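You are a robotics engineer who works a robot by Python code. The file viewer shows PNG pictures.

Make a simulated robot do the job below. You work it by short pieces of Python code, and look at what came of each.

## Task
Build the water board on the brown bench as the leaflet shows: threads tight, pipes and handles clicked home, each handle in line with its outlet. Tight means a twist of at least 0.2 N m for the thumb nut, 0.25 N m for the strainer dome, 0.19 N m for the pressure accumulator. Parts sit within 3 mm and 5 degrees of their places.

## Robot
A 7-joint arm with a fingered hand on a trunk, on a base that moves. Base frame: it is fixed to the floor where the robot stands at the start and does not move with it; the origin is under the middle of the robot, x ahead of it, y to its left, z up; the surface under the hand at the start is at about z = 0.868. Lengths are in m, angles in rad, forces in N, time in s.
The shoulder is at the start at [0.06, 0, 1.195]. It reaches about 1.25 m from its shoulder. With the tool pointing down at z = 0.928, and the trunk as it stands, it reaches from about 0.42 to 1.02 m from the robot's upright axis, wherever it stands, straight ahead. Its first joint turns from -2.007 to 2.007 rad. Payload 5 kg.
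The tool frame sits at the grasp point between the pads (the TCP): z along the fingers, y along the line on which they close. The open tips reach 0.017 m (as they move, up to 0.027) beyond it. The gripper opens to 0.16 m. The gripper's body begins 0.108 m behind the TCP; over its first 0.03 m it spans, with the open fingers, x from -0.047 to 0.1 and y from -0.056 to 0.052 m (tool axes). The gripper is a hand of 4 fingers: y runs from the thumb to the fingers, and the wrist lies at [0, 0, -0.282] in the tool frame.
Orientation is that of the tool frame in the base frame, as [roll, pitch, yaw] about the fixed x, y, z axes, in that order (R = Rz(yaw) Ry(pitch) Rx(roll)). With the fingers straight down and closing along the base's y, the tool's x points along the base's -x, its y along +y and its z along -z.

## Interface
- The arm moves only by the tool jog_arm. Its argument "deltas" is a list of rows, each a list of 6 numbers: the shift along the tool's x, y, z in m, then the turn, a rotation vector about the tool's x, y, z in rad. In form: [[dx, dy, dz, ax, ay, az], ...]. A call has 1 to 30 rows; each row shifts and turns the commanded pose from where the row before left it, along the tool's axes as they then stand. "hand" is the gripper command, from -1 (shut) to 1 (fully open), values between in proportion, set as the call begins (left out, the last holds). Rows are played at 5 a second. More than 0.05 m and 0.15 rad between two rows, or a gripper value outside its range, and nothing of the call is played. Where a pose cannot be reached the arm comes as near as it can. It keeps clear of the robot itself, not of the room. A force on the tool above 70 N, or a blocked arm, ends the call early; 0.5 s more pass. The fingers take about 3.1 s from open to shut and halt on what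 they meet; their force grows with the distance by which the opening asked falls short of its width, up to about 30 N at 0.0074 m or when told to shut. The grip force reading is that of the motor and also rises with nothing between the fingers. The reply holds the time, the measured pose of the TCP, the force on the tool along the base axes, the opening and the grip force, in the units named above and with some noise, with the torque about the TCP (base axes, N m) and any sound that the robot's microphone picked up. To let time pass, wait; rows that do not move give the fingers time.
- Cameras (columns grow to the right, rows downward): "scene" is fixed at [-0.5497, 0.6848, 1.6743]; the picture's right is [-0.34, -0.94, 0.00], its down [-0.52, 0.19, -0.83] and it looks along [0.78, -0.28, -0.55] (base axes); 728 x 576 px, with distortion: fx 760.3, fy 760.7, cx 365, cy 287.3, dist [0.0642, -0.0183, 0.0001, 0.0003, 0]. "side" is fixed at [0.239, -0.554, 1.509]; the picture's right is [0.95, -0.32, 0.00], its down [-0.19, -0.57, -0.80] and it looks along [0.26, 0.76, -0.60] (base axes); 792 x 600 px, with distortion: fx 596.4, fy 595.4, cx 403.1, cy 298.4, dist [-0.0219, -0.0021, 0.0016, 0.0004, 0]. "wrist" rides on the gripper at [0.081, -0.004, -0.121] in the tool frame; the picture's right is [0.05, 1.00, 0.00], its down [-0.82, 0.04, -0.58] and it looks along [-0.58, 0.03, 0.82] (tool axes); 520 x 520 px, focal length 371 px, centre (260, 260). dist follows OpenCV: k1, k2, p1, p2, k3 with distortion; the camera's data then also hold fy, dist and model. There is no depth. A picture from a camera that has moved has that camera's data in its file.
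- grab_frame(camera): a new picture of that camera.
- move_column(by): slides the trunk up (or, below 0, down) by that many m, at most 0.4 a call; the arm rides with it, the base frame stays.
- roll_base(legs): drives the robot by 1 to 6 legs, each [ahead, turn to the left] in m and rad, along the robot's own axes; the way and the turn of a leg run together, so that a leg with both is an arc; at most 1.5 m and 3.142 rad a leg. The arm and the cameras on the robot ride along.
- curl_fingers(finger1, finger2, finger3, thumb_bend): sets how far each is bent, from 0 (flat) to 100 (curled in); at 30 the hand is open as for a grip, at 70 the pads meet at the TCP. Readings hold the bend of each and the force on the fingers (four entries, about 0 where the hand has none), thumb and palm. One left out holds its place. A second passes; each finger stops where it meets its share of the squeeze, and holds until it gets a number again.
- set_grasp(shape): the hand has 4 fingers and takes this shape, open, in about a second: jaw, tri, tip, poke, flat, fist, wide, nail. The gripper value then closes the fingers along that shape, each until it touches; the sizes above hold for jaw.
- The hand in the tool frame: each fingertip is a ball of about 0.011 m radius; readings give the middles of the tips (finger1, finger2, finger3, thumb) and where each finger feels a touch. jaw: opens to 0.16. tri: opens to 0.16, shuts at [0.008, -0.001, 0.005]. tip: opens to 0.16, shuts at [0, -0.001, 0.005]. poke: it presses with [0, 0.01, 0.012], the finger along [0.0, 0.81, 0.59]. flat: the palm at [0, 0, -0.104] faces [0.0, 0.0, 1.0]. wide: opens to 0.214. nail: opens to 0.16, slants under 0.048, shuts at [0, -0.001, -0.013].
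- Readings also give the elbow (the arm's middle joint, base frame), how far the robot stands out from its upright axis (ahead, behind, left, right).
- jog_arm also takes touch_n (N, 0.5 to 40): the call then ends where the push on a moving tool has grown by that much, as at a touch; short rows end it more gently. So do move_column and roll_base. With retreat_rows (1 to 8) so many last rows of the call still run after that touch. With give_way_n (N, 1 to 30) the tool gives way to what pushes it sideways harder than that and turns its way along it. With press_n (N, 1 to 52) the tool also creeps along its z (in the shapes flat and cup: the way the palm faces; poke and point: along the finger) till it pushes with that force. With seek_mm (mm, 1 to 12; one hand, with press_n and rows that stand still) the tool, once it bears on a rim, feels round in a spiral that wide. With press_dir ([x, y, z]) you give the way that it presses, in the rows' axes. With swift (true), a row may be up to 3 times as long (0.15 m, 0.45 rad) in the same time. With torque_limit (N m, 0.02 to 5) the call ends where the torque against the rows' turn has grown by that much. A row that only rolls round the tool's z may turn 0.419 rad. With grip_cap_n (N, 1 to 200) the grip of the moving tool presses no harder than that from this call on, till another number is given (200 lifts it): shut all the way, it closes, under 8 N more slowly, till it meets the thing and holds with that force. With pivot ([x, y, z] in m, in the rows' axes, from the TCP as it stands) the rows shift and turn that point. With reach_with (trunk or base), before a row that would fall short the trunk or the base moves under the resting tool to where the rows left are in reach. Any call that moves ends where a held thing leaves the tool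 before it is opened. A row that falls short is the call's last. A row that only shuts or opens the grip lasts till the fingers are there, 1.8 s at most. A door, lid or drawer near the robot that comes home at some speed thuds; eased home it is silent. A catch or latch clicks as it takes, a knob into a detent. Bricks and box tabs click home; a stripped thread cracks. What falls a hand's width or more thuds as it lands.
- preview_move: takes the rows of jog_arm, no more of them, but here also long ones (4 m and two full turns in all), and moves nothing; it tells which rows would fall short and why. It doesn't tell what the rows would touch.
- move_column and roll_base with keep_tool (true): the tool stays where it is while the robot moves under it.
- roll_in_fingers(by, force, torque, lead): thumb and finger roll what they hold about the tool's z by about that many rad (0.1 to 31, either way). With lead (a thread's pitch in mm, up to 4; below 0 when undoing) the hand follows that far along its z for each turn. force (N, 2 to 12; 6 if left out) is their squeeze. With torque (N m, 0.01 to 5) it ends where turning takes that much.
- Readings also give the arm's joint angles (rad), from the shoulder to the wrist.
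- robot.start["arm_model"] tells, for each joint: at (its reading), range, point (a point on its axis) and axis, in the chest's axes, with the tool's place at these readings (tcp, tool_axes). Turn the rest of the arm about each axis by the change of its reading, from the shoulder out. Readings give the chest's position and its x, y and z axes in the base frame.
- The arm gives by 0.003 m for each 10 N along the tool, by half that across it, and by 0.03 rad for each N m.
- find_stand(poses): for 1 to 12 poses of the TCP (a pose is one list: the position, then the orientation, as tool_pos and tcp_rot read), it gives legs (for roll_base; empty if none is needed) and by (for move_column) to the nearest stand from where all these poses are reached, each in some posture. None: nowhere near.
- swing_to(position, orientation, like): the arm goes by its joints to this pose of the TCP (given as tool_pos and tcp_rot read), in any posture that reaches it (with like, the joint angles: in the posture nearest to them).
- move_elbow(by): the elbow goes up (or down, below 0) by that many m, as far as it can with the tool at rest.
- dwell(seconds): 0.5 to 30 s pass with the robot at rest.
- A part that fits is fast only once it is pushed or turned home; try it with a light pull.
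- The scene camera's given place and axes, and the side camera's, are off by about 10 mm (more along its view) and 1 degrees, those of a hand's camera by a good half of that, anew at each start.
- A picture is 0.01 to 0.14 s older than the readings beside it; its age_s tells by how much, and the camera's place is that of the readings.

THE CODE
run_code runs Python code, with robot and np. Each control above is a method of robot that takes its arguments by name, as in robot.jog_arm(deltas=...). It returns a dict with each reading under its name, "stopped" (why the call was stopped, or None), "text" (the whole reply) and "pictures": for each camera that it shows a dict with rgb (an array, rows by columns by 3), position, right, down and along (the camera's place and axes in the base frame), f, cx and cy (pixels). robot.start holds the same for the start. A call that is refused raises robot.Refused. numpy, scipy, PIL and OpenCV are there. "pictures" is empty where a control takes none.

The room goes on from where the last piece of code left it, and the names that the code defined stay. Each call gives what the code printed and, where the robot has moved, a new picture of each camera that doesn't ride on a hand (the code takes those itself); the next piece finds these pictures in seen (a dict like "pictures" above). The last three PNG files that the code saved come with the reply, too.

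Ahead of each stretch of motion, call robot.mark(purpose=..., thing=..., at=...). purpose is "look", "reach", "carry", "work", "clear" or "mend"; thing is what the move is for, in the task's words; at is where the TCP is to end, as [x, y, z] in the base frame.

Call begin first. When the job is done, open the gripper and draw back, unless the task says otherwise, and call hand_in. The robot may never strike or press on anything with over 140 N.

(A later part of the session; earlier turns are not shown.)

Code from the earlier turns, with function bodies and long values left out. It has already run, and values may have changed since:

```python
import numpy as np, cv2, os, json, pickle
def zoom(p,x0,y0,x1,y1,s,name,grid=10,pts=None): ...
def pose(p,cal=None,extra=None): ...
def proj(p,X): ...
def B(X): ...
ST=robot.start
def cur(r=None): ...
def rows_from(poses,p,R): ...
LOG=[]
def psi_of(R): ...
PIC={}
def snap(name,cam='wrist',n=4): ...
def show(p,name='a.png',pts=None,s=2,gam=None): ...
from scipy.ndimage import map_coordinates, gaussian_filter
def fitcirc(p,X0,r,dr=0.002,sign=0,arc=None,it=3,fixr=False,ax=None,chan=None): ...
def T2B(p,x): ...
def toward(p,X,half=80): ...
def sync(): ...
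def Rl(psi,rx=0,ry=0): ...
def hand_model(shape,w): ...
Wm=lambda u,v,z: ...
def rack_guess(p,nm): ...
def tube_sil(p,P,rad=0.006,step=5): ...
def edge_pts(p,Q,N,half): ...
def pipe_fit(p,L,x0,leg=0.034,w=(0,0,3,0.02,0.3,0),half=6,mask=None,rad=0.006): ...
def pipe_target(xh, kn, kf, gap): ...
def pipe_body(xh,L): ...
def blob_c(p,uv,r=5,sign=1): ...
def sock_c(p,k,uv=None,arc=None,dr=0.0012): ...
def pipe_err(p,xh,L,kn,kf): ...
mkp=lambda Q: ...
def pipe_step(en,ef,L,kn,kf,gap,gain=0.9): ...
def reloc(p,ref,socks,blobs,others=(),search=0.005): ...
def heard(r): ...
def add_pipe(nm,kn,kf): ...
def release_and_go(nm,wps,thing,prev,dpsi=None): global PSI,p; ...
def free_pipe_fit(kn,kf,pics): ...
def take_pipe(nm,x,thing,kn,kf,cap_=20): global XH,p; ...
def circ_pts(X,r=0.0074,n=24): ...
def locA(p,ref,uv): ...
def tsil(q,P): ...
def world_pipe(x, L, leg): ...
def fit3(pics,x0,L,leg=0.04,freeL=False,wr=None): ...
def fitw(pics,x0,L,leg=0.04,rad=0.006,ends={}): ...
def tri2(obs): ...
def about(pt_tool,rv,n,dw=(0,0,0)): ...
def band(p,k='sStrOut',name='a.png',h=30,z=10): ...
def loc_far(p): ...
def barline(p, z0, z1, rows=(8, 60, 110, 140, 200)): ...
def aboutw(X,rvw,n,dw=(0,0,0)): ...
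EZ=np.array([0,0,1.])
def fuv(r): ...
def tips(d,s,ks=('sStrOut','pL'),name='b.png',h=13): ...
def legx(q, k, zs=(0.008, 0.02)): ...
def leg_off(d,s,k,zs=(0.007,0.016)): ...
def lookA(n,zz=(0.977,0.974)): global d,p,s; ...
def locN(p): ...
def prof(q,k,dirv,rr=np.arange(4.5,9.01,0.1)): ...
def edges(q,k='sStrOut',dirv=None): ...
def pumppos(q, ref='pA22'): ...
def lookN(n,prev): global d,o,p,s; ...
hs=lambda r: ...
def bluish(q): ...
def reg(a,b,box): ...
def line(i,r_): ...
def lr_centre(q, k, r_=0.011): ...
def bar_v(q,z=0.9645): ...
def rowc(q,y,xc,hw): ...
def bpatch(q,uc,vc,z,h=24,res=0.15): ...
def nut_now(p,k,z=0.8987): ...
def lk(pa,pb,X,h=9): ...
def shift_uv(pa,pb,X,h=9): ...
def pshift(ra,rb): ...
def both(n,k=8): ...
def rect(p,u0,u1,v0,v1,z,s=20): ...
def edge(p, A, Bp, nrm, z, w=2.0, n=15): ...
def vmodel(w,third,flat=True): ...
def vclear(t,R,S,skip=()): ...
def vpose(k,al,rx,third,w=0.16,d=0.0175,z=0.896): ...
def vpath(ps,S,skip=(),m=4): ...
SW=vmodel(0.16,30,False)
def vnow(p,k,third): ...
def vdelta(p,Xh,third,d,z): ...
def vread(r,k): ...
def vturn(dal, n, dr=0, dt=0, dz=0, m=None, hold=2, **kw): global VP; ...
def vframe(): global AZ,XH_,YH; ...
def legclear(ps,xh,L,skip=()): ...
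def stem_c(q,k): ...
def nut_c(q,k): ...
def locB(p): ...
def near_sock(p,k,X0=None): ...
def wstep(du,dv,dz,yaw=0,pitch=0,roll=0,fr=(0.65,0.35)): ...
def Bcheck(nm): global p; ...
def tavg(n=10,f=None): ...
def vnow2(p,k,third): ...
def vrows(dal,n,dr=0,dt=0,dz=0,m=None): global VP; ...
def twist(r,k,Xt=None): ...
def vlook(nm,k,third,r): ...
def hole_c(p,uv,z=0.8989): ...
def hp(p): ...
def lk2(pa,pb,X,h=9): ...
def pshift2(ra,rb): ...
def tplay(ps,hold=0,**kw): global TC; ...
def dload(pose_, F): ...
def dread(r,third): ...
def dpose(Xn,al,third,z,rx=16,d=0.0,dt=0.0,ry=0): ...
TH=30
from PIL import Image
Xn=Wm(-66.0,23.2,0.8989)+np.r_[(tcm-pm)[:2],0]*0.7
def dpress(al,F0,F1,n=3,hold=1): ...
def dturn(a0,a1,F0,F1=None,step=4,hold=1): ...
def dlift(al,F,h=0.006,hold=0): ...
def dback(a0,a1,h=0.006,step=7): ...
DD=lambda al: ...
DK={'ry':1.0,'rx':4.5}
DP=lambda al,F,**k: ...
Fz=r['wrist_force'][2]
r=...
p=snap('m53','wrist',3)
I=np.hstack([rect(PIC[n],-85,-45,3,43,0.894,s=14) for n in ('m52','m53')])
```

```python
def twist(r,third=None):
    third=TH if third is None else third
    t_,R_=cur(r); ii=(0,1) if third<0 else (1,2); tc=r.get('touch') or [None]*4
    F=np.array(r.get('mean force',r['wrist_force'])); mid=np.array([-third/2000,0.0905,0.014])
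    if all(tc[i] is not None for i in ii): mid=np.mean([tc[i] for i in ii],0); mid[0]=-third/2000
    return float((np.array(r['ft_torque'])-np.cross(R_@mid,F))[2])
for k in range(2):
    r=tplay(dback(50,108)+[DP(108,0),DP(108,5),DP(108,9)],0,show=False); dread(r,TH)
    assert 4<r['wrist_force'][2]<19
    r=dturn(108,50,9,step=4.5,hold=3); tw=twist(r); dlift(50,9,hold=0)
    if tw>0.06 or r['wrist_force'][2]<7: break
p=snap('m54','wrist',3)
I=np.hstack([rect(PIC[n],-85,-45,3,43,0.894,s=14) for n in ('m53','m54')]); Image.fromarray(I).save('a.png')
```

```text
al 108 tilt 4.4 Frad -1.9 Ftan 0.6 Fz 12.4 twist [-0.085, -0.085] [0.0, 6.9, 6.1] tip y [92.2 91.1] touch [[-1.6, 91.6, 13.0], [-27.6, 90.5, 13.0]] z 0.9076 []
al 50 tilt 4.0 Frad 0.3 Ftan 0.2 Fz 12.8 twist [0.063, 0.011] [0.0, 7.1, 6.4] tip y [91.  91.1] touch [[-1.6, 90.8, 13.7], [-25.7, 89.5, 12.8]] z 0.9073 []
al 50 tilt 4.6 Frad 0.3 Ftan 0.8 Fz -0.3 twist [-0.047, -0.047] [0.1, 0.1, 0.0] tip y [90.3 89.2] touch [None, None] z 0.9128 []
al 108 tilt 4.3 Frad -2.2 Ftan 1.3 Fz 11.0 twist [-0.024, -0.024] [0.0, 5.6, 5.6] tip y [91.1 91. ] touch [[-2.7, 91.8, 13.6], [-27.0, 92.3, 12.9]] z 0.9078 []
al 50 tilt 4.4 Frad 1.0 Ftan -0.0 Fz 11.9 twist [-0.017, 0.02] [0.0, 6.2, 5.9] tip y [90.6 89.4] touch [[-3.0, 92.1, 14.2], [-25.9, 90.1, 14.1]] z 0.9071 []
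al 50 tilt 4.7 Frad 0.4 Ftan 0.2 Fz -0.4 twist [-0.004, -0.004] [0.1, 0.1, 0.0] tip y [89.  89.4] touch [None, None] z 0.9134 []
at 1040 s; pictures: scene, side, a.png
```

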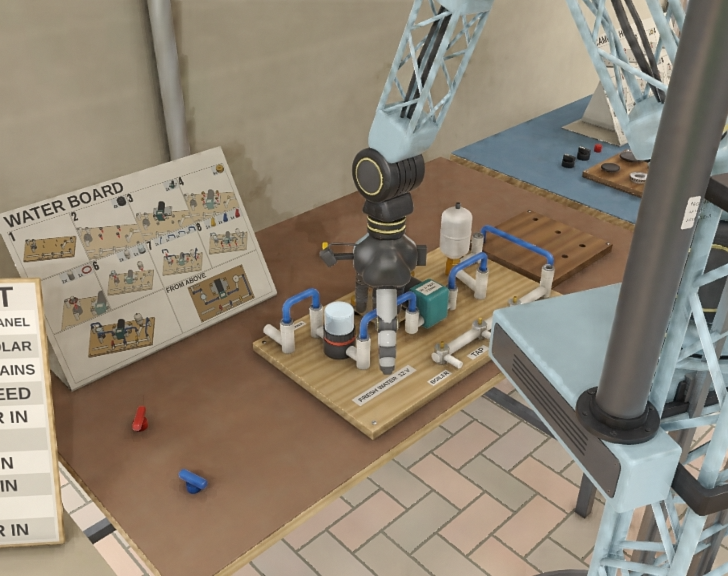

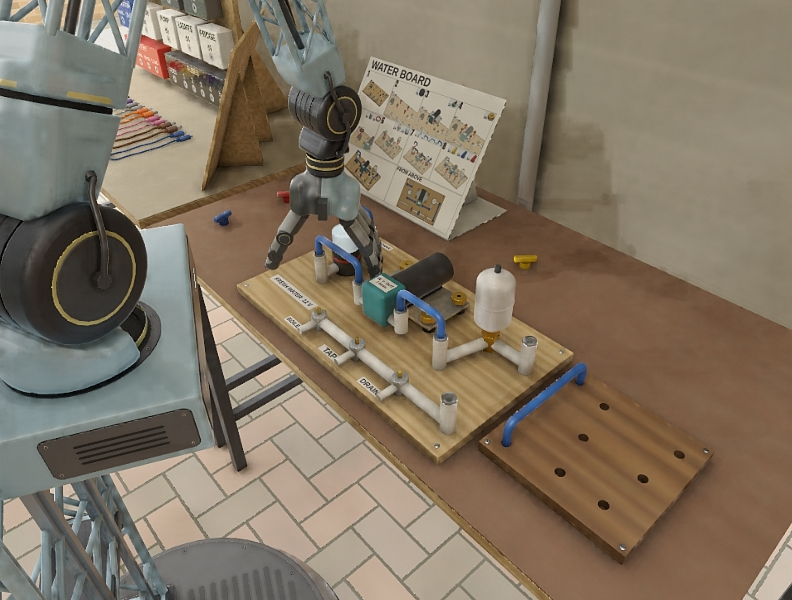

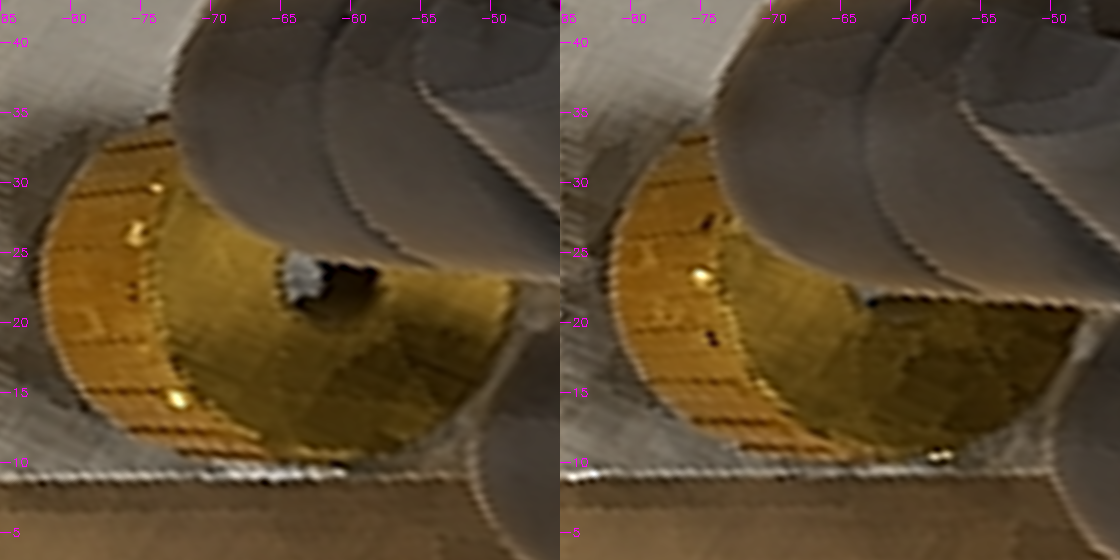

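```python
def knurl(p,X0,zb=0.8895,span=60,s=4):
    X0=np.r_[X0[:2],zb]; a=toward(p,X0,0)[0]
    Xr,r2,res2,E2=fitcirc(p,X0,0.0127,dr=0.0025,chan=(-0.3,-1,1.2),it=5,arc=(a-50,a+70),fixr=True)
    ang=np.arange(a-span,a+span,1/s); zz=np.arange(0.900,0.888,-0.0001)
    X=Xr[None,None,:]+0.0127*np.stack([np.cos(np.radians(ang)),np.sin(np.radians(ang)),0*ang],-1)[None]; X=np.repeat(X,len(zz),0); X[...,2]=zz[:,None]
    uv=proj(p,X).astype(np.float32); im=cv2.remap(p['rgb'],uv[...,0],uv[...,1],cv2.INTER_CUBIC)
    g=im[45:95,:,0].astype(float).mean(0); g=g-cv2.GaussianBlur(g[None],(0,0),6*s)[0]
    ph=np.degrees(np.angle((-g*np.exp(1j*np.radians(ang*18))*np.hanning(len(g))).sum()))/18%20
    return im,ph,Xr,a,res2
ims=[]
for n in ('m49','m51','m52','m53','m54'):
    im,ph,Xr,a,res=knurl(PIC[n],Wm(-66,22.5,0)); print(n,'phase %.1f'%ph,np.round(B(Xr),1),round(a),round(res*1000,2)); ims.append(im)
Image.fromarray(cv2.resize(np.vstack(ims),None,fx=2,fy=1.5)).save('a.png')
```

```text
m49 phase 15.6 [-65.5  23.6 889.5] 147 0.09
m51 phase 14.9 [-64.6  22.4 889.5] 119 0.08
m52 phase 18.4 [-64.8  22.  889.5] 116 0.12
m53 phase 17.9 [-65.4  23.2 889.5] 116 0.12
m54 phase 14.6 [-64.6  23.4 889.5] 116 0.13
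Traceback (most recent call last):
  File "code430", line 13, in <module>
    Image.fromarray(cv2.resize(np.vstack(ims),None,fx=2,fy=1.5)).save('a.png')
                               ~~~~~~~~~^^^^^
ValueError: all the input array dimensions except for the concatenation axis must match exactly, but along dimension 1, the array at index 0 has size 480 and the array at index 1 has size 481
at 1040 s; pictures: none, as the robot has not moved
```

```python
r=tplay(dback(50,100)+[DP(100,0),DP(100,5),DP(100,9)],0,show=False); dread(r,TH)
assert 4<r['wrist_force'][2]<19
r=dturn(100,50,9,step=4.5,hold=2); tw=twist(r); print(tw, r['ft_torque'], r['wrist_force'], r.get('mean force')); dlift(50,9,hold=0)
p=snap('m55','wrist',3)
ims=[]
for n in ('m53','m54','m55'):
    im,ph,Xr,a,res=knurl(PIC[n],Wm(-66,22.5,0)); print(n,'phase %.1f'%ph,np.round(B(Xr),1),round(a),round(res*1000,2)); ims.append(im[:120,:480])
Image.fromarray(cv2.resize(np.vstack(ims),None,fx=2,fy=1.5)).save('a.png')
```

```text
al 100 tilt 4.2 Frad -3.4 Ftan 0.4 Fz 14.7 twist [0.011, 0.011] [0.0, 8.3, 5.5] tip y [91.  91.7] touch [[-2.9, 92.1, 13.8], [-26.4, 91.7, 12.7]] z 0.9070 []
Traceback (most recent call last):
  File "code431", line 3, in <module>
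    r=dturn(100,50,9,step=4.5,hold=2); tw=twist(r); print(tw, r['ft_torque'], r['wrist_force'], r.get('mean force')); dlift(50,9,hold=0)
  File "code426", line 6, in dturn
    r=tplay([DP(a0+(a1-a0)*k/n,F0+(F1-F0)*k/n) for k in range(1,n+1)],hold,show=False); dread(r,TH); return r
  File "code415", line 8, in tplay
    rows=rows_from(ps,*TC)+[Z6]*hold; r=jog(rows,**kw); TC=list(ps[-1]); assert not r['stopped'],r['stopped']; return r
                                                                                ^^^^^^^^^^^^^^^^
AssertionError: stopped in row 6: the force on the tool passed its limit at 86 N (the readings are from after the stop); the commanded pose is now the measured one
at 1045 s; hardest force stop 86 N; pictures: scene, side
```

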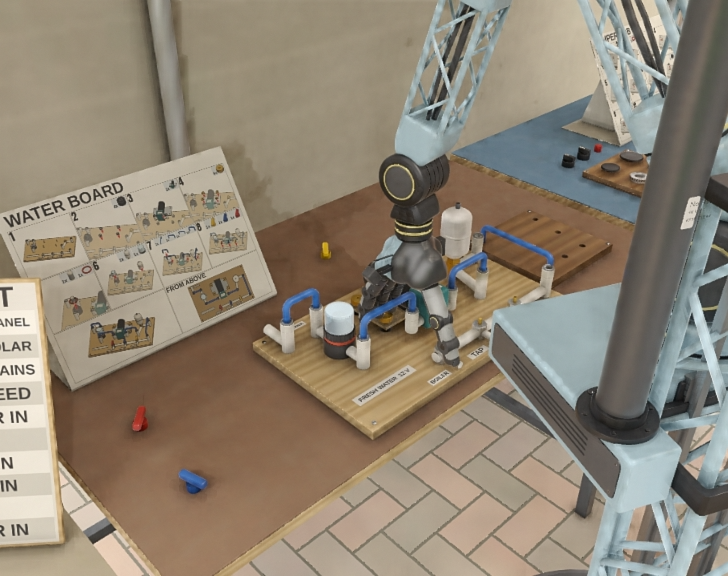

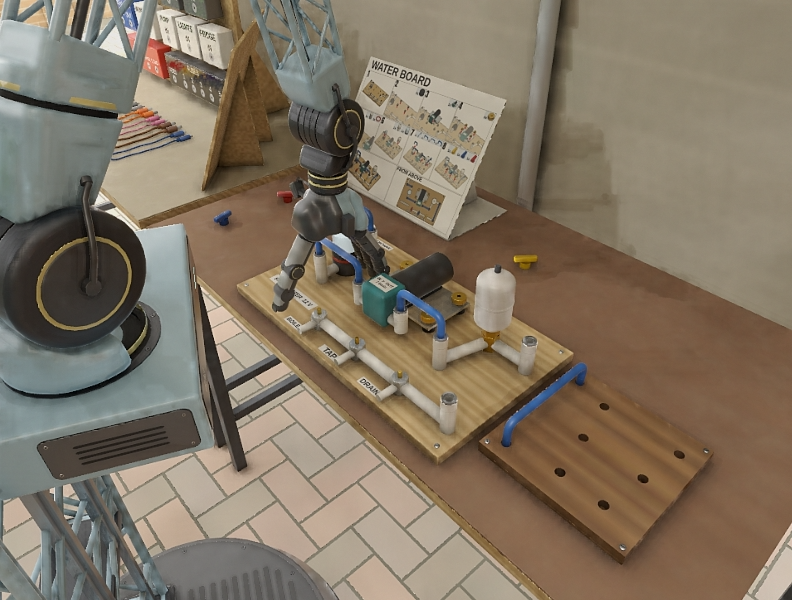

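```python
print(ST['text'])
p=snap('m56','wrist',3); Image.fromarray(cv2.resize(p['rgb'],None,fx=2,fy=2,interpolation=cv2.INTER_CUBIC)).save('a.png')
tp=np.array(p['tips'])
for i in range(4): print(i,np.round(B(T2B(p,tp[i])),1))
both('m56'); pshift2('pB3','m56')
zoom(PIC['m56c'],330,230,500,390,6,'b.png'); zoom(PIC['m56s'],260,200,440,350,6,'c.png')
```

```text
time: 1044.6
tool_pos: [0.3766, 0.2551, 0.9196]
tcp_rot: [-3.075, -0.016, 1.888]
wrist_force: [-1.3, 0.4, 2.0]
ft_torque: [-0.01, -0.14, -0.01]
gripper_width: 0.1594
grip_force: 0.0
shape: jaw
bend: [30.0, 31.0, 30.0, 28.0]
finger forces: [0.0, 0.9, 1.2, 0.0, 0.0, 0.1]
fingertips: [[0.0297, 0.0909, 0.0061], [0.0001, 0.089, 0.0061], [-0.03, 0.09, 0.0072], [-0.0002, -0.0936, 0.004]]
touch: [-, [-0.0018, 0.09, 0.0124], [-0.0262, 0.0904, 0.0135], -]
joint angles: [-0.639, 0.442, 0.016, 2.417, 0.087, 0.342, 0.253]
elbow: [0.2605, 0.15, 1.631]
joints allow a turn about the tool's z of: [3.84, -4.538]
trunk travel left (down, up): [-0.553, 0.437]
robot x, y, heading: [0.0013, 0.0024, -0.004]
stands out: [0.486, 0.31, 0.36, 0.35]
chest position: [0.0002, 0.0001, 1.1969]
chest axes: [[1.0, 0.0, -0.0005], [0.0, 1.0, -0.0003], [0.0005, 0.0003, 1.0]]
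stops so far: 1, the hardest at 86 N
stopped in row 6: the force on the tool passed its limit at 86 N (the readings are from after the stop); the commanded pose is now the measured one
0 [-108.9   31.4  908.6]
1 [-79.6  26.9 908.3]
2 [-49.5  25.2 906.7]
3 [ -94.8 -154.5  922.5]
pB3 -> m56
   label side [ 0.33 -0.04  0.89] scene [-4.42 -3.82  0.17]
      pL side [ 0.38 -0.14  0.92] scene [ 0.06 -0.39  0.98]
 headlow side [ 0.55 -0.33  0.93] scene [ 0.4  -0.32  0.86]
      v1 side [ 0.12 -0.08  0.99] scene [-0.38 -1.09  0.26]
at 1045 s; pictures: a.png, b.png, c.png
```

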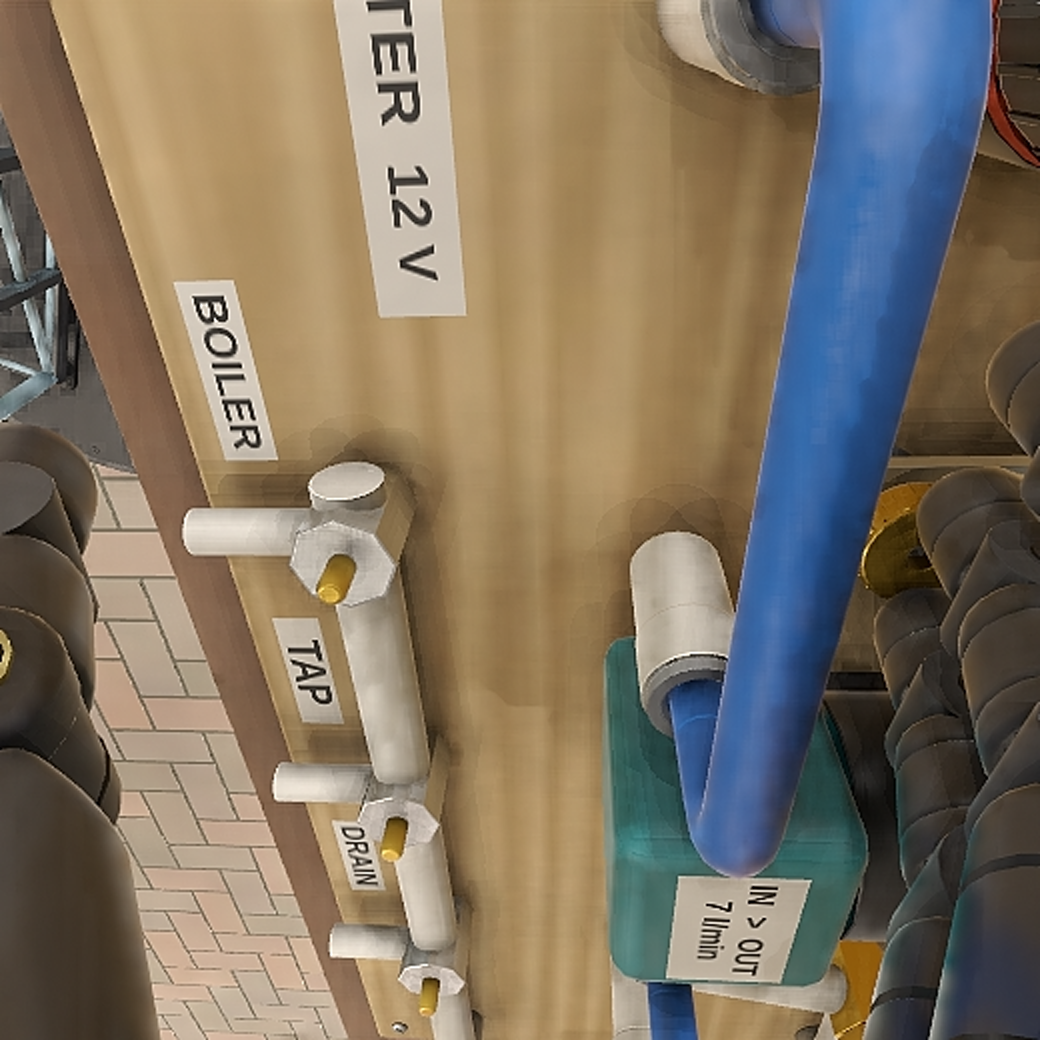

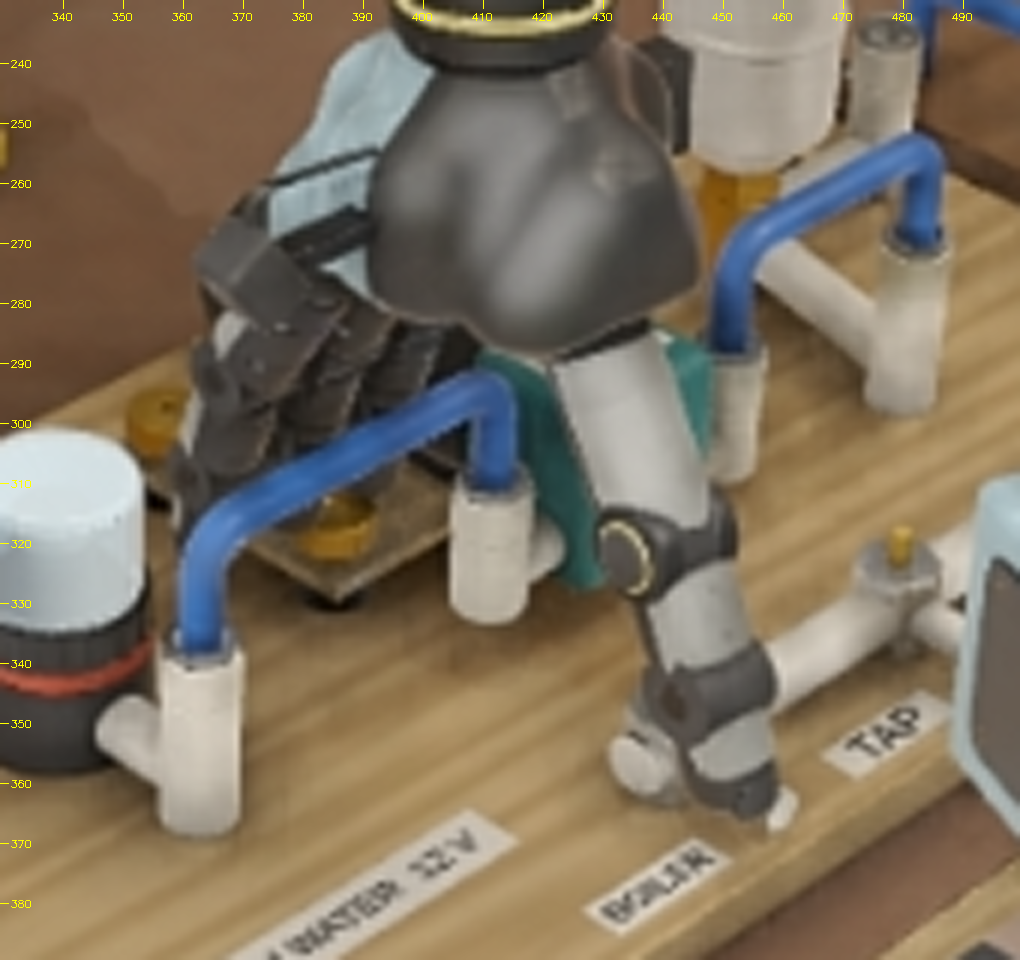

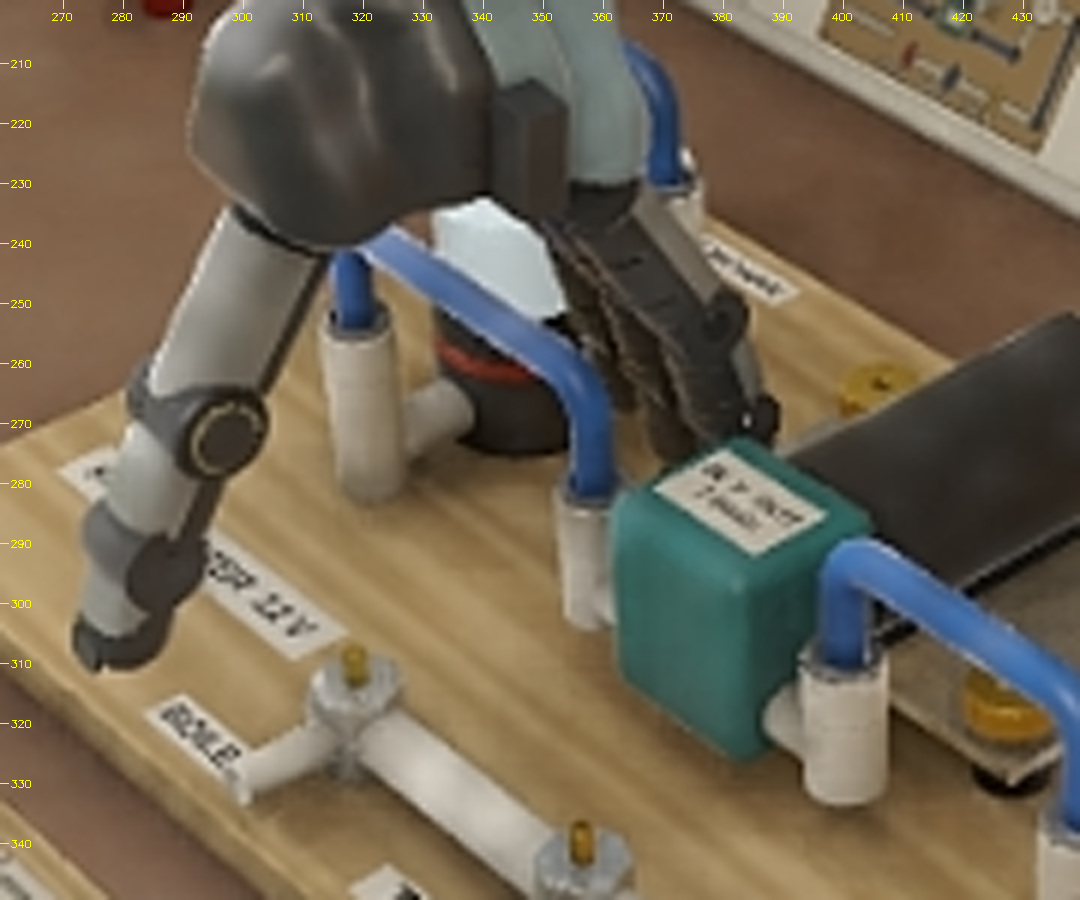

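```python
print(list(PIC.keys())[-30:])
prev=[k[:-1] for k in PIC if k.endswith('s') and k[:-1]+'c' in PIC][-3:]; print(prev)
pshift2(prev[-2],'m56')
u=proj(p,Wm(-66,23.2,0.8989)); zoom(p,u[0]-50,u[1]-50,u[0]+50,u[1]+50,9,'a.png')
I=np.hstack([zoom(PIC[n+'c'],365,295,410,340,11,None) for n in ('pB3',prev[-2],'m56')]); Image.fromarray(I).save('b.png')
for i in range(len(LOG)-4,len(LOG)): print(line(i,LOG[i]))
```

```text
['m33', 'm34', 'm35', 'm36', 'm37', 'm38', 'm39', 'm40', 'm41', 'm42', 'm43', 'm43b', 'm44', 'm44s', 'm44c', 'm45', 'm45s', 'm45c', 'm46', 'm47', 'm48', 'm49', 'm50', 'm51', 'm52', 'm53', 'm54', 'm56', 'm56s', 'm56c']
['m44', 'm45', 'm56']
m45 -> m56
   label side [-0.34 -0.23  0.84] scene [-2.25 -3.62  0.1 ]
      pL side [-0.22 -0.08  0.95] scene [-0.42 -0.13  0.99]
 headlow side [-0.11 -0.27  0.95] scene [-0.47 -0.12  0.89]
      v1 side [ 0.11 -0.08  0.99] scene [-0.29 -1.69  0.23]
419 t1039 (-133,-35,921) psi-107 tilt5 jaw w160 g0 F11 Tz0.03 
420 t1040 (-133,-36,928) psi-107 tilt5 jaw w160 g0 F-0 Tz0.02 
421 t1043 (-66,-66,920) psi-57 tilt4 jaw w160 g0 F15 Tz0.00 
422 t1045 (-87,-63,920) psi-72 tilt4 jaw w159 g0 F2 Tz-0.01 6: the force on the tool passe
at 1045 s; pictures: a.png, b.png
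```

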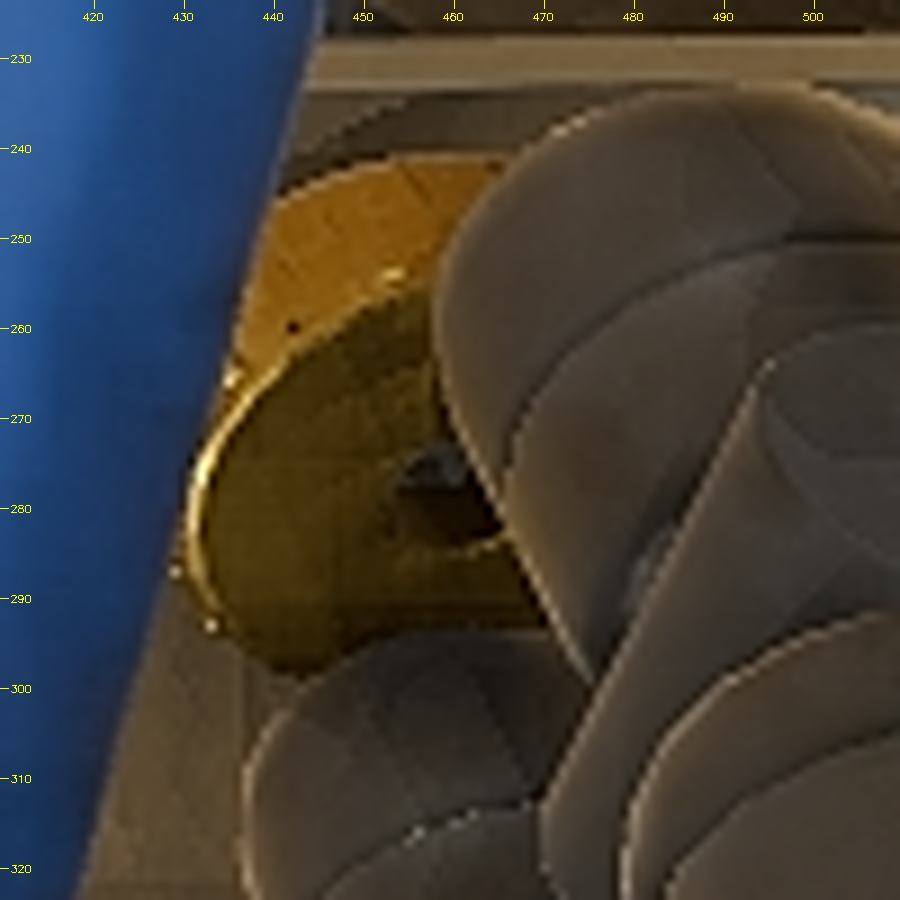

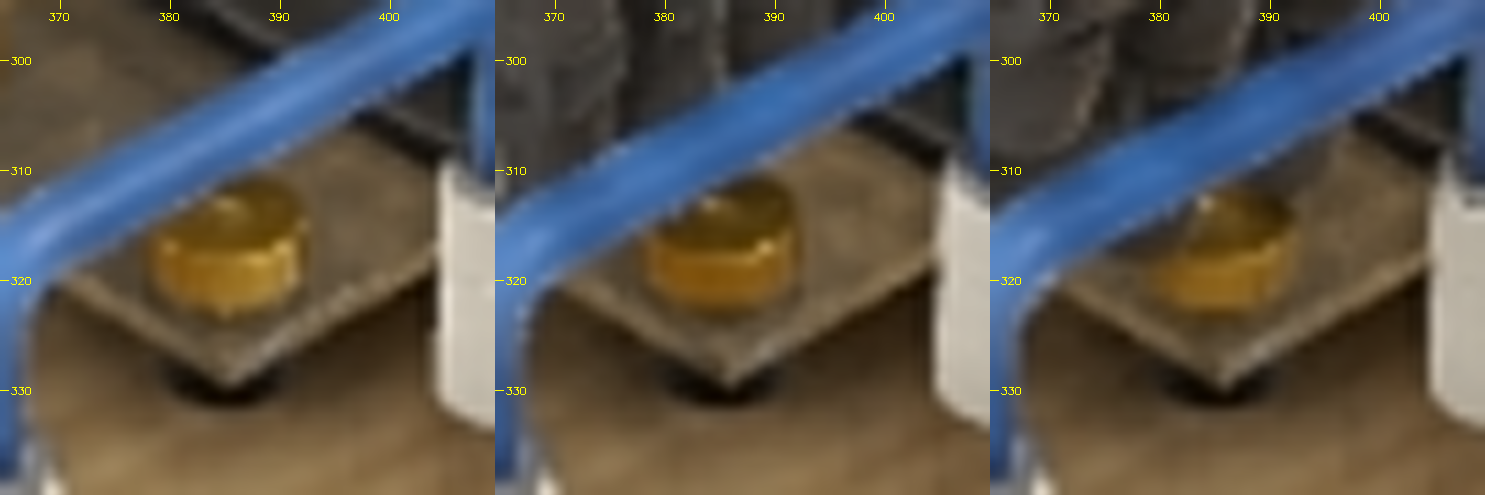

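```python
import re
def pclear(X,psi,rx,ry,shape,w,skip,zt=0.899):
    R=Rl(psi,rx,ry); t=np.r_[X[:2],zt]-R@np.array([0,-0.001,0.006]); S=hand_model(shape,w); return vclear(t,R,S,skip)
for key,X in (('NL',Wm(-66,22.5,0)),('NR',Wm(66,22.5,0))):
  for shape in ('jaw','tip'):
    res=[]
    for psi in range(-270,180,10):
        best=max((pclear(X,psi,rx,ry,shape,0.027,('st'+key,'plate')),rx,ry) for rx in (-10,0,10) for ry in (-30,-15,0,15,30))
        res.append('%d:%.0f(%s,%d,%d)'%(psi,best[0][0],best[0][1],best[1],best[2]))
        if psi>=80: break
    print(key,shape,' '.join(res))
```

```text
NL jaw -270:-8(pipeA,-10,30) -260:-10(pipeA,-10,30) -250:-11(pL,10,0) -240:-10(pL,10,15) -230:-14(pL,10,30) -220:-15(pipeA,-10,30) -210:-14(pipeA,-10,30) -200:-13(pL,-10,15) -190:-20(motor,-10,0) -180:-17(pL,-10,15) -170:-13(head,-10,30) -160:-15(head,-10,-15) -150:-11(motor,-10,-30) -140:-11(head,-10,-15) -130:-10(motor,-10,-15) -120:-7(motor,-10,-30) -110:-9(pipeC,-10,-30) -100:-11(pipeC,0,-30) -90:-8(motor,0,-30) -80:-11(motor,-10,0) -70:-10(pipeA,-10,-15) -60:-6(pipeA,-10,-30) -50:-6(pL,10,15) -40:-9(head,10,15) -30:-4(head,10,0) -20:-9(head,10,0) -10:-10(motor,10,30) 0:-5(motor,10,15) 10:-7(motor,10,15) 20:-5(motor,10,0) 30:-6(motor,10,15) 40:-7(motor,10,-15) 50:-8(motor,0,15) 60:-7(pipeA,10,0) 70:-9(pL,0,0) 80:-10(dome,-10,30)
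NL tip -270:-8(pipeA,10,-15) -260:-10(pipeA,-10,30) -250:-8(pipeA,10,15) -240:-12(man,10,15) -230:-11(v1s,0,30) -220:-15(pipeA,-10,30) -210:-18(pL,10,30) -200:-20(head,-10,-30) -190:-16(head,-10,-15) -180:-14(head,-10,15) -170:-21(head,-10,-30) -160:-23(head,-10,0) -150:-18(motor,-10,0) -140:-19(motor,-10,15) -130:-21(motor,-10,30) -120:-19(motor,0,-30) -110:-18(motor,-10,-30) -100:-23(motor,-10,-30) -90:-18(motor,-10,-30) -80:-14(pipeA,-10,-15) -70:-10(pipeA,-10,-15) -60:-6(pipeA,-10,-30) -50:-6(pL,10,15) -40:-9(head,10,15) -30:-13(sStrIn,0,0) -20:-12(strpipe,10,0) -10:-15(collar,0,30) 0:-28(dome,-10,30) 10:-19(dome,-10,0) 20:-15(collar,0,0) 30:-28(dome,-10,15) 40:-21(dome,0,-30) 50:-12(sStrOut,10,-30) 60:-13(sStrOut,0,0) 70:-12(sStrOut,10,-30) 80:-7(pipeA,0,15)
NR jaw -270:-14(pR,0,-30) -260:-11(pR,10,-30) -250:-13(pR,10,0) -240:-13(pR,0,0) -230:-16(leg1B,-10,0) -220:-14(pipeB,-10,-15) -210:-12(pR,0,0) -200:-9(pipeB,-10,-15) -190:-8(pipeB,10,0) -180:-9(motor,0,-15) -170:-7(motor,10,15) -160:-8(acc,10,0) -150:-6(acc,10,0) -140:-6(motor,10,-15) -130:-6(head,10,-15) -120:-6(pipeB,10,15) -110:-8(acc,10,0) -100:-6(pipeB,10,0) -90:-7(head,10,-15) -80:-7(leg1B,10,-15) -70:-8(pipeB,-10,15) -60:-8(pipeB,-10,0) -50:-13(motor,-10,0) -40:-14(pipeB,0,15) -30:-16(accv,-10,15) -20:-14(acc,-10,15) -10:-16(motor,-10,0) 0:-11(head,-10,0) 10:-13(acc,-10,30) 20:-13(motor,-10,30) 30:-14(head,-10,0) 40:-14(pLp,-10,-30) 50:-19(motor,-10,0) 60:-17(pR,-10,-30) 70:-12(pipeB,-10,-15) 80:-14(pipeB,-10,-30)
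NR tip -270:-14(pR,0,-30) -260:-13(pipeB,0,-15) -250:-12(pipeB,-10,15) -240:-12(v2,10,0) -230:-10(pipeB,10,0) -220:-10(pipeB,-10,0) -210:-12(man,10,30) -200:-9(sAccIn,0,0) -190:-5(pipeB,10,0) -180:-10(pipeB,10,15) -170:-16(sAccIn,0,30) -160:-22(acc,-10,15) -150:-31(acc,-10,30) -140:-20(motor,-10,-15) -130:-20(acc,0,15) -120:-32(acc,-10,-30) -110:-22(acc,0,-30) -100:-12(acc,0,0) -90:-7(head,10,-15) -80:-7(leg1B,10,-15) -70:-8(pipeB,-10,15) -60:-8(motor,-10,0) -50:-19(motorend,-10,15) -40:-29(motor,-10,15) -30:-23(motor,10,-30) -20:-16(motor,-10,15) -10:-22(motor,10,30) 0:-20(head,-10,-30) 10:-19(head,-10,-15) 20:-20(head,-10,0) 30:-23(head,-10,15) 40:-20(head,-10,-30) 50:-15(head,-10,-15) 60:-15(head,-10,30) 70:-23(head,0,30) 80:-14(head,-10,-30)
at 1045 s; pictures: none, as the robot has not moved
```

```python
def vshift(pa,pb,X,hx=5,hy=4):
    u=proj(pa,X); x0,y0=int(round(u[0])),int(round(u[1]))
    f=lambda p: cv2.GaussianBlur((p['rgb'][...,0].astype(np.float32)-p['rgb'][...,2])/(p['rgb'].astype(np.float32).sum(-1)+30),(0,0),0.6)
    A=f(pa);Bq=f(pb); yy,xx=np.mgrid[y0-hy:y0+hy+1,x0-hx:x0+hx+1]; a=A[yy,xx].ravel(); gy=((A[yy+1,xx]-A[yy-1,xx])/2).ravel(); gx=((A[yy,xx+1]-A[yy,xx-1])/2).ravel(); d=np.zeros(2)
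    for it in range(10):
        b=map_coordinates(Bq,[yy+d[1],xx+d[0]],order=3).ravel(); s=np.linalg.lstsq(np.c_[gx,gy,a,a*0+1],b,rcond=None)[0]; d-=s[:2]/s[2]*0.8
    k=(proj(pa,X+EZ*0.001)-u)[1]; return round(d[1]/k,2),round(d[0],2),round(np.corrcoef(a,b)[0,1],2)
Cc=pose(PIC['m0c'])[0]; Cs=pose(PIC['m0s'])[0]
def front(X,C): d=(C-X)*[1,1,0]; return X+d/np.linalg.norm(d)*0.0127
XL=front(Wm(-66,22.5,0.889),Cc); XR=front(Wm(66,22.5,0.889),Cs)
for n in ('m8','m9','m10','m11','m17','m22','m23','pB3','pB4','pB5','pB6','m44','m45','m56'):
    print(n,'NL',vshift(PIC['m0c'],PIC[n+'c'],XL,hy=3),'NR',vshift(PIC['m0s'],PIC[n+'s'],XR,hy=3))
u=proj(PIC['m0s'],XR); I=np.hstack([zoom(PIC[n+'s'],u[0]-15,u[1]-20,u[0]+15,u[1]+10,11,None,pts=[u]) for n in ('m0','pB3','m56')])
u=proj(PIC['m0c'],XL); J=np.hstack([zoom(PIC[n+'c'],u[0]-15,u[1]-20,u[0]+15,u[1]+10,11,None,pts=[u]) for n in ('m0','pB3','m56')]); Image.fromarray(np.vstack([I,J])).save('b.png')
```

```text
m8 NL (np.float64(-0.43), np.float64(0.03), np.float64(0.99)) NR (np.float64(0.05), np.float64(0.05), np.float64(1.0))
m9 NL (np.float64(-0.33), np.float64(0.01), np.float64(0.99)) NR (np.float64(-0.06), np.float64(0.07), np.float64(1.0))
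m10 NL (np.float64(0.05), np.float64(-0.2), np.float64(0.99)) NR (np.float64(-0.15), np.float64(-0.18), np.float64(1.0))
m11 NL (np.float64(-0.19), np.float64(-0.14), np.float64(0.99)) NR (np.float64(0.04), np.float64(-0.07), np.float64(1.0))
m17 NL (np.float64(-0.05), np.float64(-0.01), np.float64(0.99)) NR (np.float64(-1.09), np.float64(-0.39), np.float64(0.99))
m22 NL (np.float64(4.48), np.float64(-88.03), np.float64(0.91)) NR (np.float64(0.03), np.float64(-0.28), np.float64(1.0))
m23 NL (np.float64(0.84), np.float64(-0.63), np.float64(0.98)) NR (np.float64(0.28), np.float64(-0.31), np.float64(1.0))
pB3 NL (np.float64(0.8), np.float64(-0.54), np.float64(0.98)) NR (np.float64(0.47), np.float64(-0.24), np.float64(1.0))
pB4 NL (np.float64(0.77), np.float64(-0.54), np.float64(0.98)) NR (np.float64(0.16), np.float64(-0.25), np.float64(1.0))
pB5 NL (np.float64(0.65), np.float64(-0.63), np.float64(0.98)) NR (np.float64(0.16), np.float64(-0.22), np.float64(1.0))
pB6 NL (np.float64(0.7), np.float64(-0.54), np.float64(0.98)) NR (np.float64(0.21), np.float64(-0.21), np.float64(1.0))
m44 NL (np.float64(1.04), np.float64(94.22), np.float64(0.66)) NR (np.float64(0.11), np.float64(-0.44), np.float64(0.99))
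m45 NL (np.float64(1.15), np.float64(-0.3), np.float64(0.99)) NR (np.float64(0.24), np.float64(-0.43), np.float64(0.99))
m56 NL (np.float64(-0.68), np.float64(-0.15), np.float64(0.99)) NR (np.float64(-0.02), np.float64(-0.36), np.float64(0.99))
at 1045 s; pictures: b.png
```

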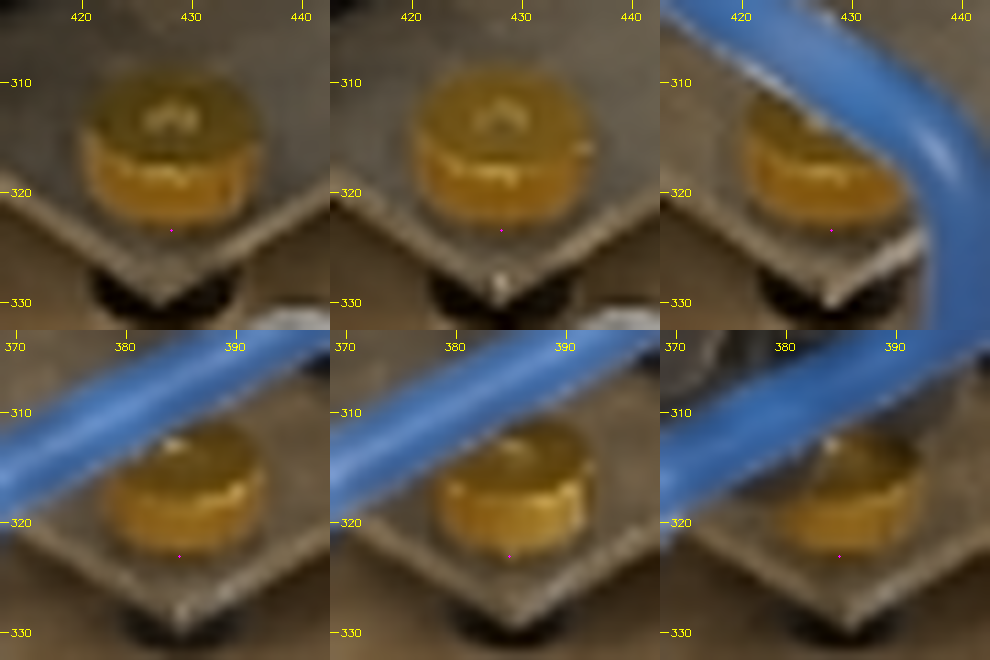

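```python
sync(); TC=list(cur()); XnL=Xn.copy()
def fp(u,v,z,al=90,rx=2,ry=0): # pose by the middle of finger 1's tip
    R=Rl(al-156.7,rx,ry); return Wm(u,v,z)-R@np.array([0.03,0.091,0.006]),R
t0,R0=TC; f1=B(t0+R0@np.array([0.03,0.091,0.006])); print(np.round(f1,1),psi_of(R0)+156.7)
W_=[(f1[0],f1[1],f1[2]/1000+0.004,85,4),(f1[0],f1[1],f1[2]/1000+0.014,85,4),(f1[0]-1,f1[1]-1,0.938,86,4),(-105,28,0.955,87,3),(-92,26,0.967,88,3),(-70,24,0.971,89,2),(-42,22,0.972,90,2),(-12,20,0.972,90,2),(16,18,0.971,90,2),(38,15,0.967,90,2),(50,11,0.956,90,2),(53,7,0.940,90,2),(52,3,0.924,90,2),(50,0,0.914,90,2),(49,-1,0.911,90,2)]
ps=[fp(*w_) for w_ in W_]
print([vclear(*q,SW,('stNL','stNR'))[:2] for q in ps])
print(np.round(np.abs(np.array(rows_from(ps,*TC))).max(0),4))
print(robot.preview_move(deltas=rows_from(ps,*TC))['text'])
```

```text
[-108.8   30.2  908. ] 84.93556713754705
[(-15.6, 'pipeA'), (-16.4, 'pipeA'), (-15.8, 'pipeA'), (-14.1, 'pipeA'), (-12.2, 'pipeA'), (-8.5, 'pipeA'), (12.7, 'head'), (12.7, 'head'), (4.6, 'pipeB'), (-2.7, 'pipeB'), (-6.8, 'pipeB'), (-10.9, 'pipeB'), (-16.4, 'pipeB'), (-18.2, 'pipeB'), (-15.8, 'pR')]
[0.1056 0.0329 0.0161 0.0404 0.1268 1.2449]
every row is in reach
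fingertips at the last pose, as now bent (base frame): [[0.487, 0.156, 0.909], [0.463, 0.137, 0.909], [0.441, 0.117, 0.908], [0.343, 0.273, 0.931]]
at 1045 s; pictures: scene, side
```

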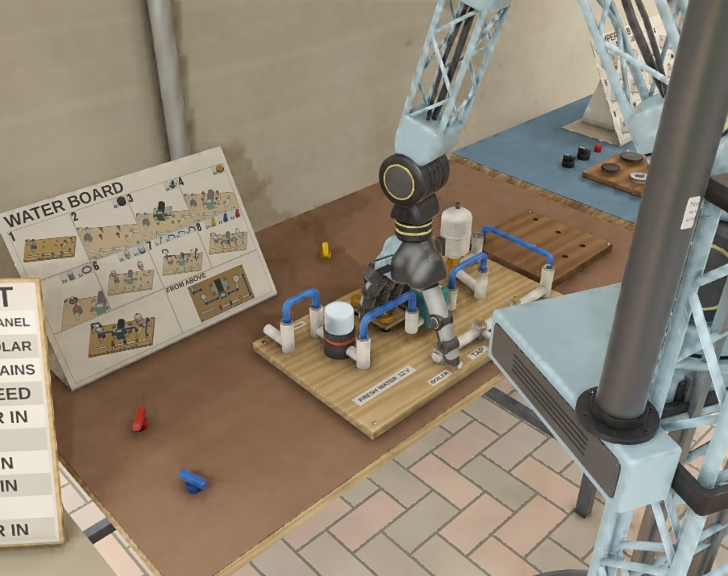

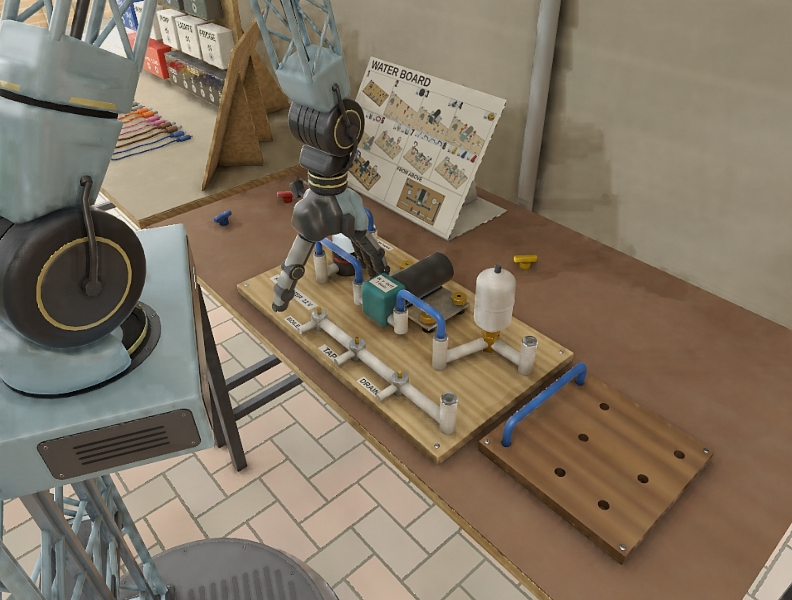

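```python
print(psi_of(Rl(-71.7,4,0)), psi_of(R0), [round(psi_of(q[1]),1) for q in ps])
print(np.round(np.array(rows_from(ps,*TC))[:3],4)); print(np.round(TC[1],3)); print(np.round(ps[0][1],3))
print(psi_of(DP(85,0)[1]))
```

```text
-143.39974481779723 -71.76443286245294 [np.float64(-143.4), np.float64(-143.4), np.float64(-142.4), np.float64(-141.4), np.float64(-140.4), np.float64(-139.4), np.float64(-138.4), np.float64(-138.4), np.float64(-138.4), np.float64(-138.4), np.float64(-138.4), np.float64(-138.4), np.float64(-138.4), np.float64(-138.4), np.float64(-138.4)]
[[ 0.1056  0.0329 -0.0108  0.0404  0.1268  1.2449]
 [ 0.0002 -0.0014 -0.0099  0.      0.      0.    ]
 [-0.002  -0.0028 -0.0158  0.0003 -0.0024 -0.0173]]
[[-0.312  0.948 -0.068]
 [ 0.95   0.312 -0.006]
 [ 0.016 -0.067 -0.998]]
[[ 0.804  0.591 -0.068]
 [ 0.594 -0.795  0.119]
 [ 0.016 -0.136 -0.991]]
-143.35192786572074
at 1045 s; pictures: none, as the robot has not moved
```

```python
R0=np.diag([-1.,1,-1]); print(psi_of(DP(85,0)[1]))
ps=[fp(*w_) for w_ in W_]
print([vclear(*q,SW,('stNL','stNR'))[:2] for q in ps])
print(np.round(np.abs(np.array(rows_from(ps,*TC))).max(0),4))
print(robot.preview_move(deltas=rows_from(ps,*TC))['text'])
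# which globals do the helpers rely on?
import dis
used=set()
for n_,v_ in list(globals().items()):
    if hasattr(v_,'__code__') and v_.__code__.co_filename.startswith('code'):
        def walk(c):
            for i in dis.get_instructions(c):
                if i.opname=='LOAD_GLOBAL': used.add(i.argval)
            for k in c.co_consts:
                if hasattr(k,'co_code'): walk(k)
        walk(v_.__code__)
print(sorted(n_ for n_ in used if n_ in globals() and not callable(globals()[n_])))
```

```text
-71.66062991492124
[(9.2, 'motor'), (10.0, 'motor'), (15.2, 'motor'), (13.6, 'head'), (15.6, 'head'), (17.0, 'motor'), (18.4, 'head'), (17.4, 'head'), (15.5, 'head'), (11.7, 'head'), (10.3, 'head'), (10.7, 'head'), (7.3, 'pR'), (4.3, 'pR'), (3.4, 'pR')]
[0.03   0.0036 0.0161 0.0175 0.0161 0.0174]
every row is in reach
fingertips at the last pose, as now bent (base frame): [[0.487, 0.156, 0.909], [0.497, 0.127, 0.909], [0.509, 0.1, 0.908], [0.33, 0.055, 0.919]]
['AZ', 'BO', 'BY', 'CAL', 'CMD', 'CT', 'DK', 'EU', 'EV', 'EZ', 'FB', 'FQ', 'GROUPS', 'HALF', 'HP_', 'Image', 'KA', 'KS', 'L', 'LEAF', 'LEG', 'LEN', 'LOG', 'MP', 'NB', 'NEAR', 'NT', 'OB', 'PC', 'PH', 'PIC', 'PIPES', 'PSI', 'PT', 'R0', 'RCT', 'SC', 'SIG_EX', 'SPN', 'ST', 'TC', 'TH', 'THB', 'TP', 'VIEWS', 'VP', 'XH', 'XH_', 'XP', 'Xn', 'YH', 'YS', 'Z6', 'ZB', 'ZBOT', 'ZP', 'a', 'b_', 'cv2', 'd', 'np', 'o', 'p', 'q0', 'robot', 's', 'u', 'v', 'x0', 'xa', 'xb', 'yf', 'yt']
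at 1045 s; pictures: scene, side
```

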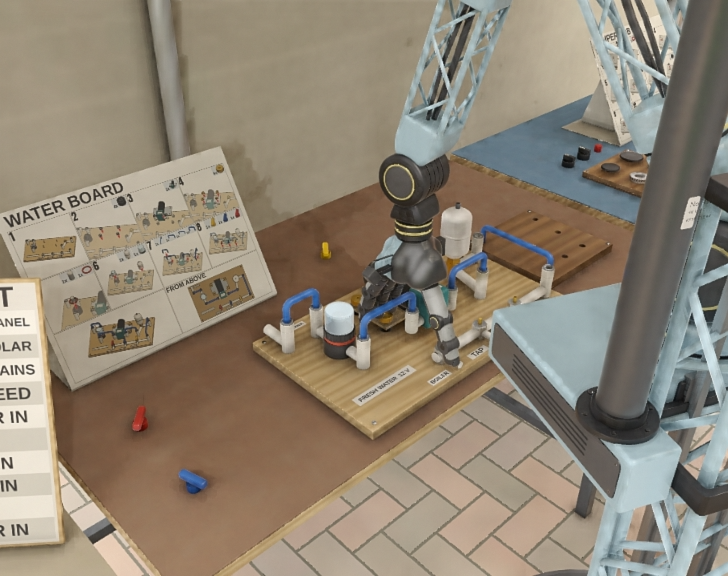

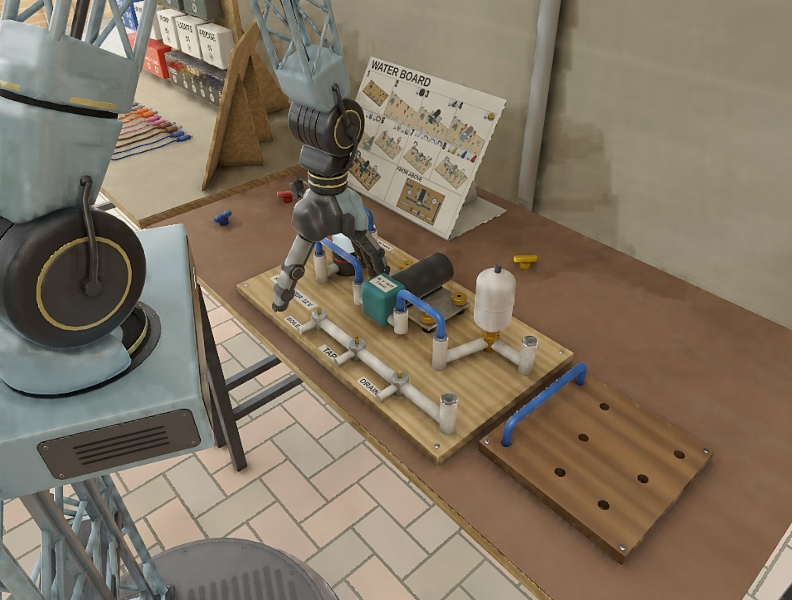

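```python
W_[-3:]=[(52,4.5,0.924,90,2),(50,2.5,0.914,90,2),(49,2,0.911,90,2)]
ps=[fp(*w_) for w_ in W_]; vpath(ps,SW,('stNL','stNR'),m=4)
robot.mark(purpose='mend',thing='pump, nudge into line with the pipes',at=ps[-1][0].tolist())
r=tplay(ps,2)
p=snap('m57','wrist',3); show(p,'a.png',pts=[])
tp=np.array(p['tips'])
for i in range(4): print(i,np.round(B(T2B(p,tp[i])),1))
both('m57'); pshift2('pB3','m57'); zoom(PIC['m57s'],330,230,480,360,7,'b.png')
```

```text
clearance (4.6, 'head', (30, 96, -25))
t 1048.5 p [0.4177 0.0937 0.9201] psi -66.8 z [-0.0391 -0.0167 -0.9991] F [4.2, 0.6, 1.4] T [-0.07, 0.08, 0.05] w 0.1592 g 0.0 stop: None
   extra {'mean force': [3.29, 0.36, 1.92], 'touch': [None, [-0.0004, 0.0651, -0.0492], [-0.0301, 0.0654, -0.0493], None], "joints allow a turn about the tool's z of": [4.363, -4.014], 'heard': 'snap', 'stops so far': '1, the hardest at 86 N'}
   meas-cmd [-0.5  1.3 -0.1] [0.0077 0.0001 0.0025]
0 [ 46.8   4.1 909.7]
1 [ 76.7   3.3 910.5]
2 [105.9   5.3 909.6]
3 [  76.7 -180.1  920. ]
pB3 -> m57
   label side [ 0.32 -1.26  0.3 ] scene [0.29 0.02 0.88]
      pL side [-4.09 -2.93 -0.07] scene [ 0.12 -0.17  0.99]
 headlow side [-10.53   2.04   0.18] scene [ 0.47 -0.09  0.98]
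      v1 side [-0.01  0.01  1.  ] scene [-0.05 -0.    0.96]
at 1048 s; pictures: scene, side, a.png, b.png
```

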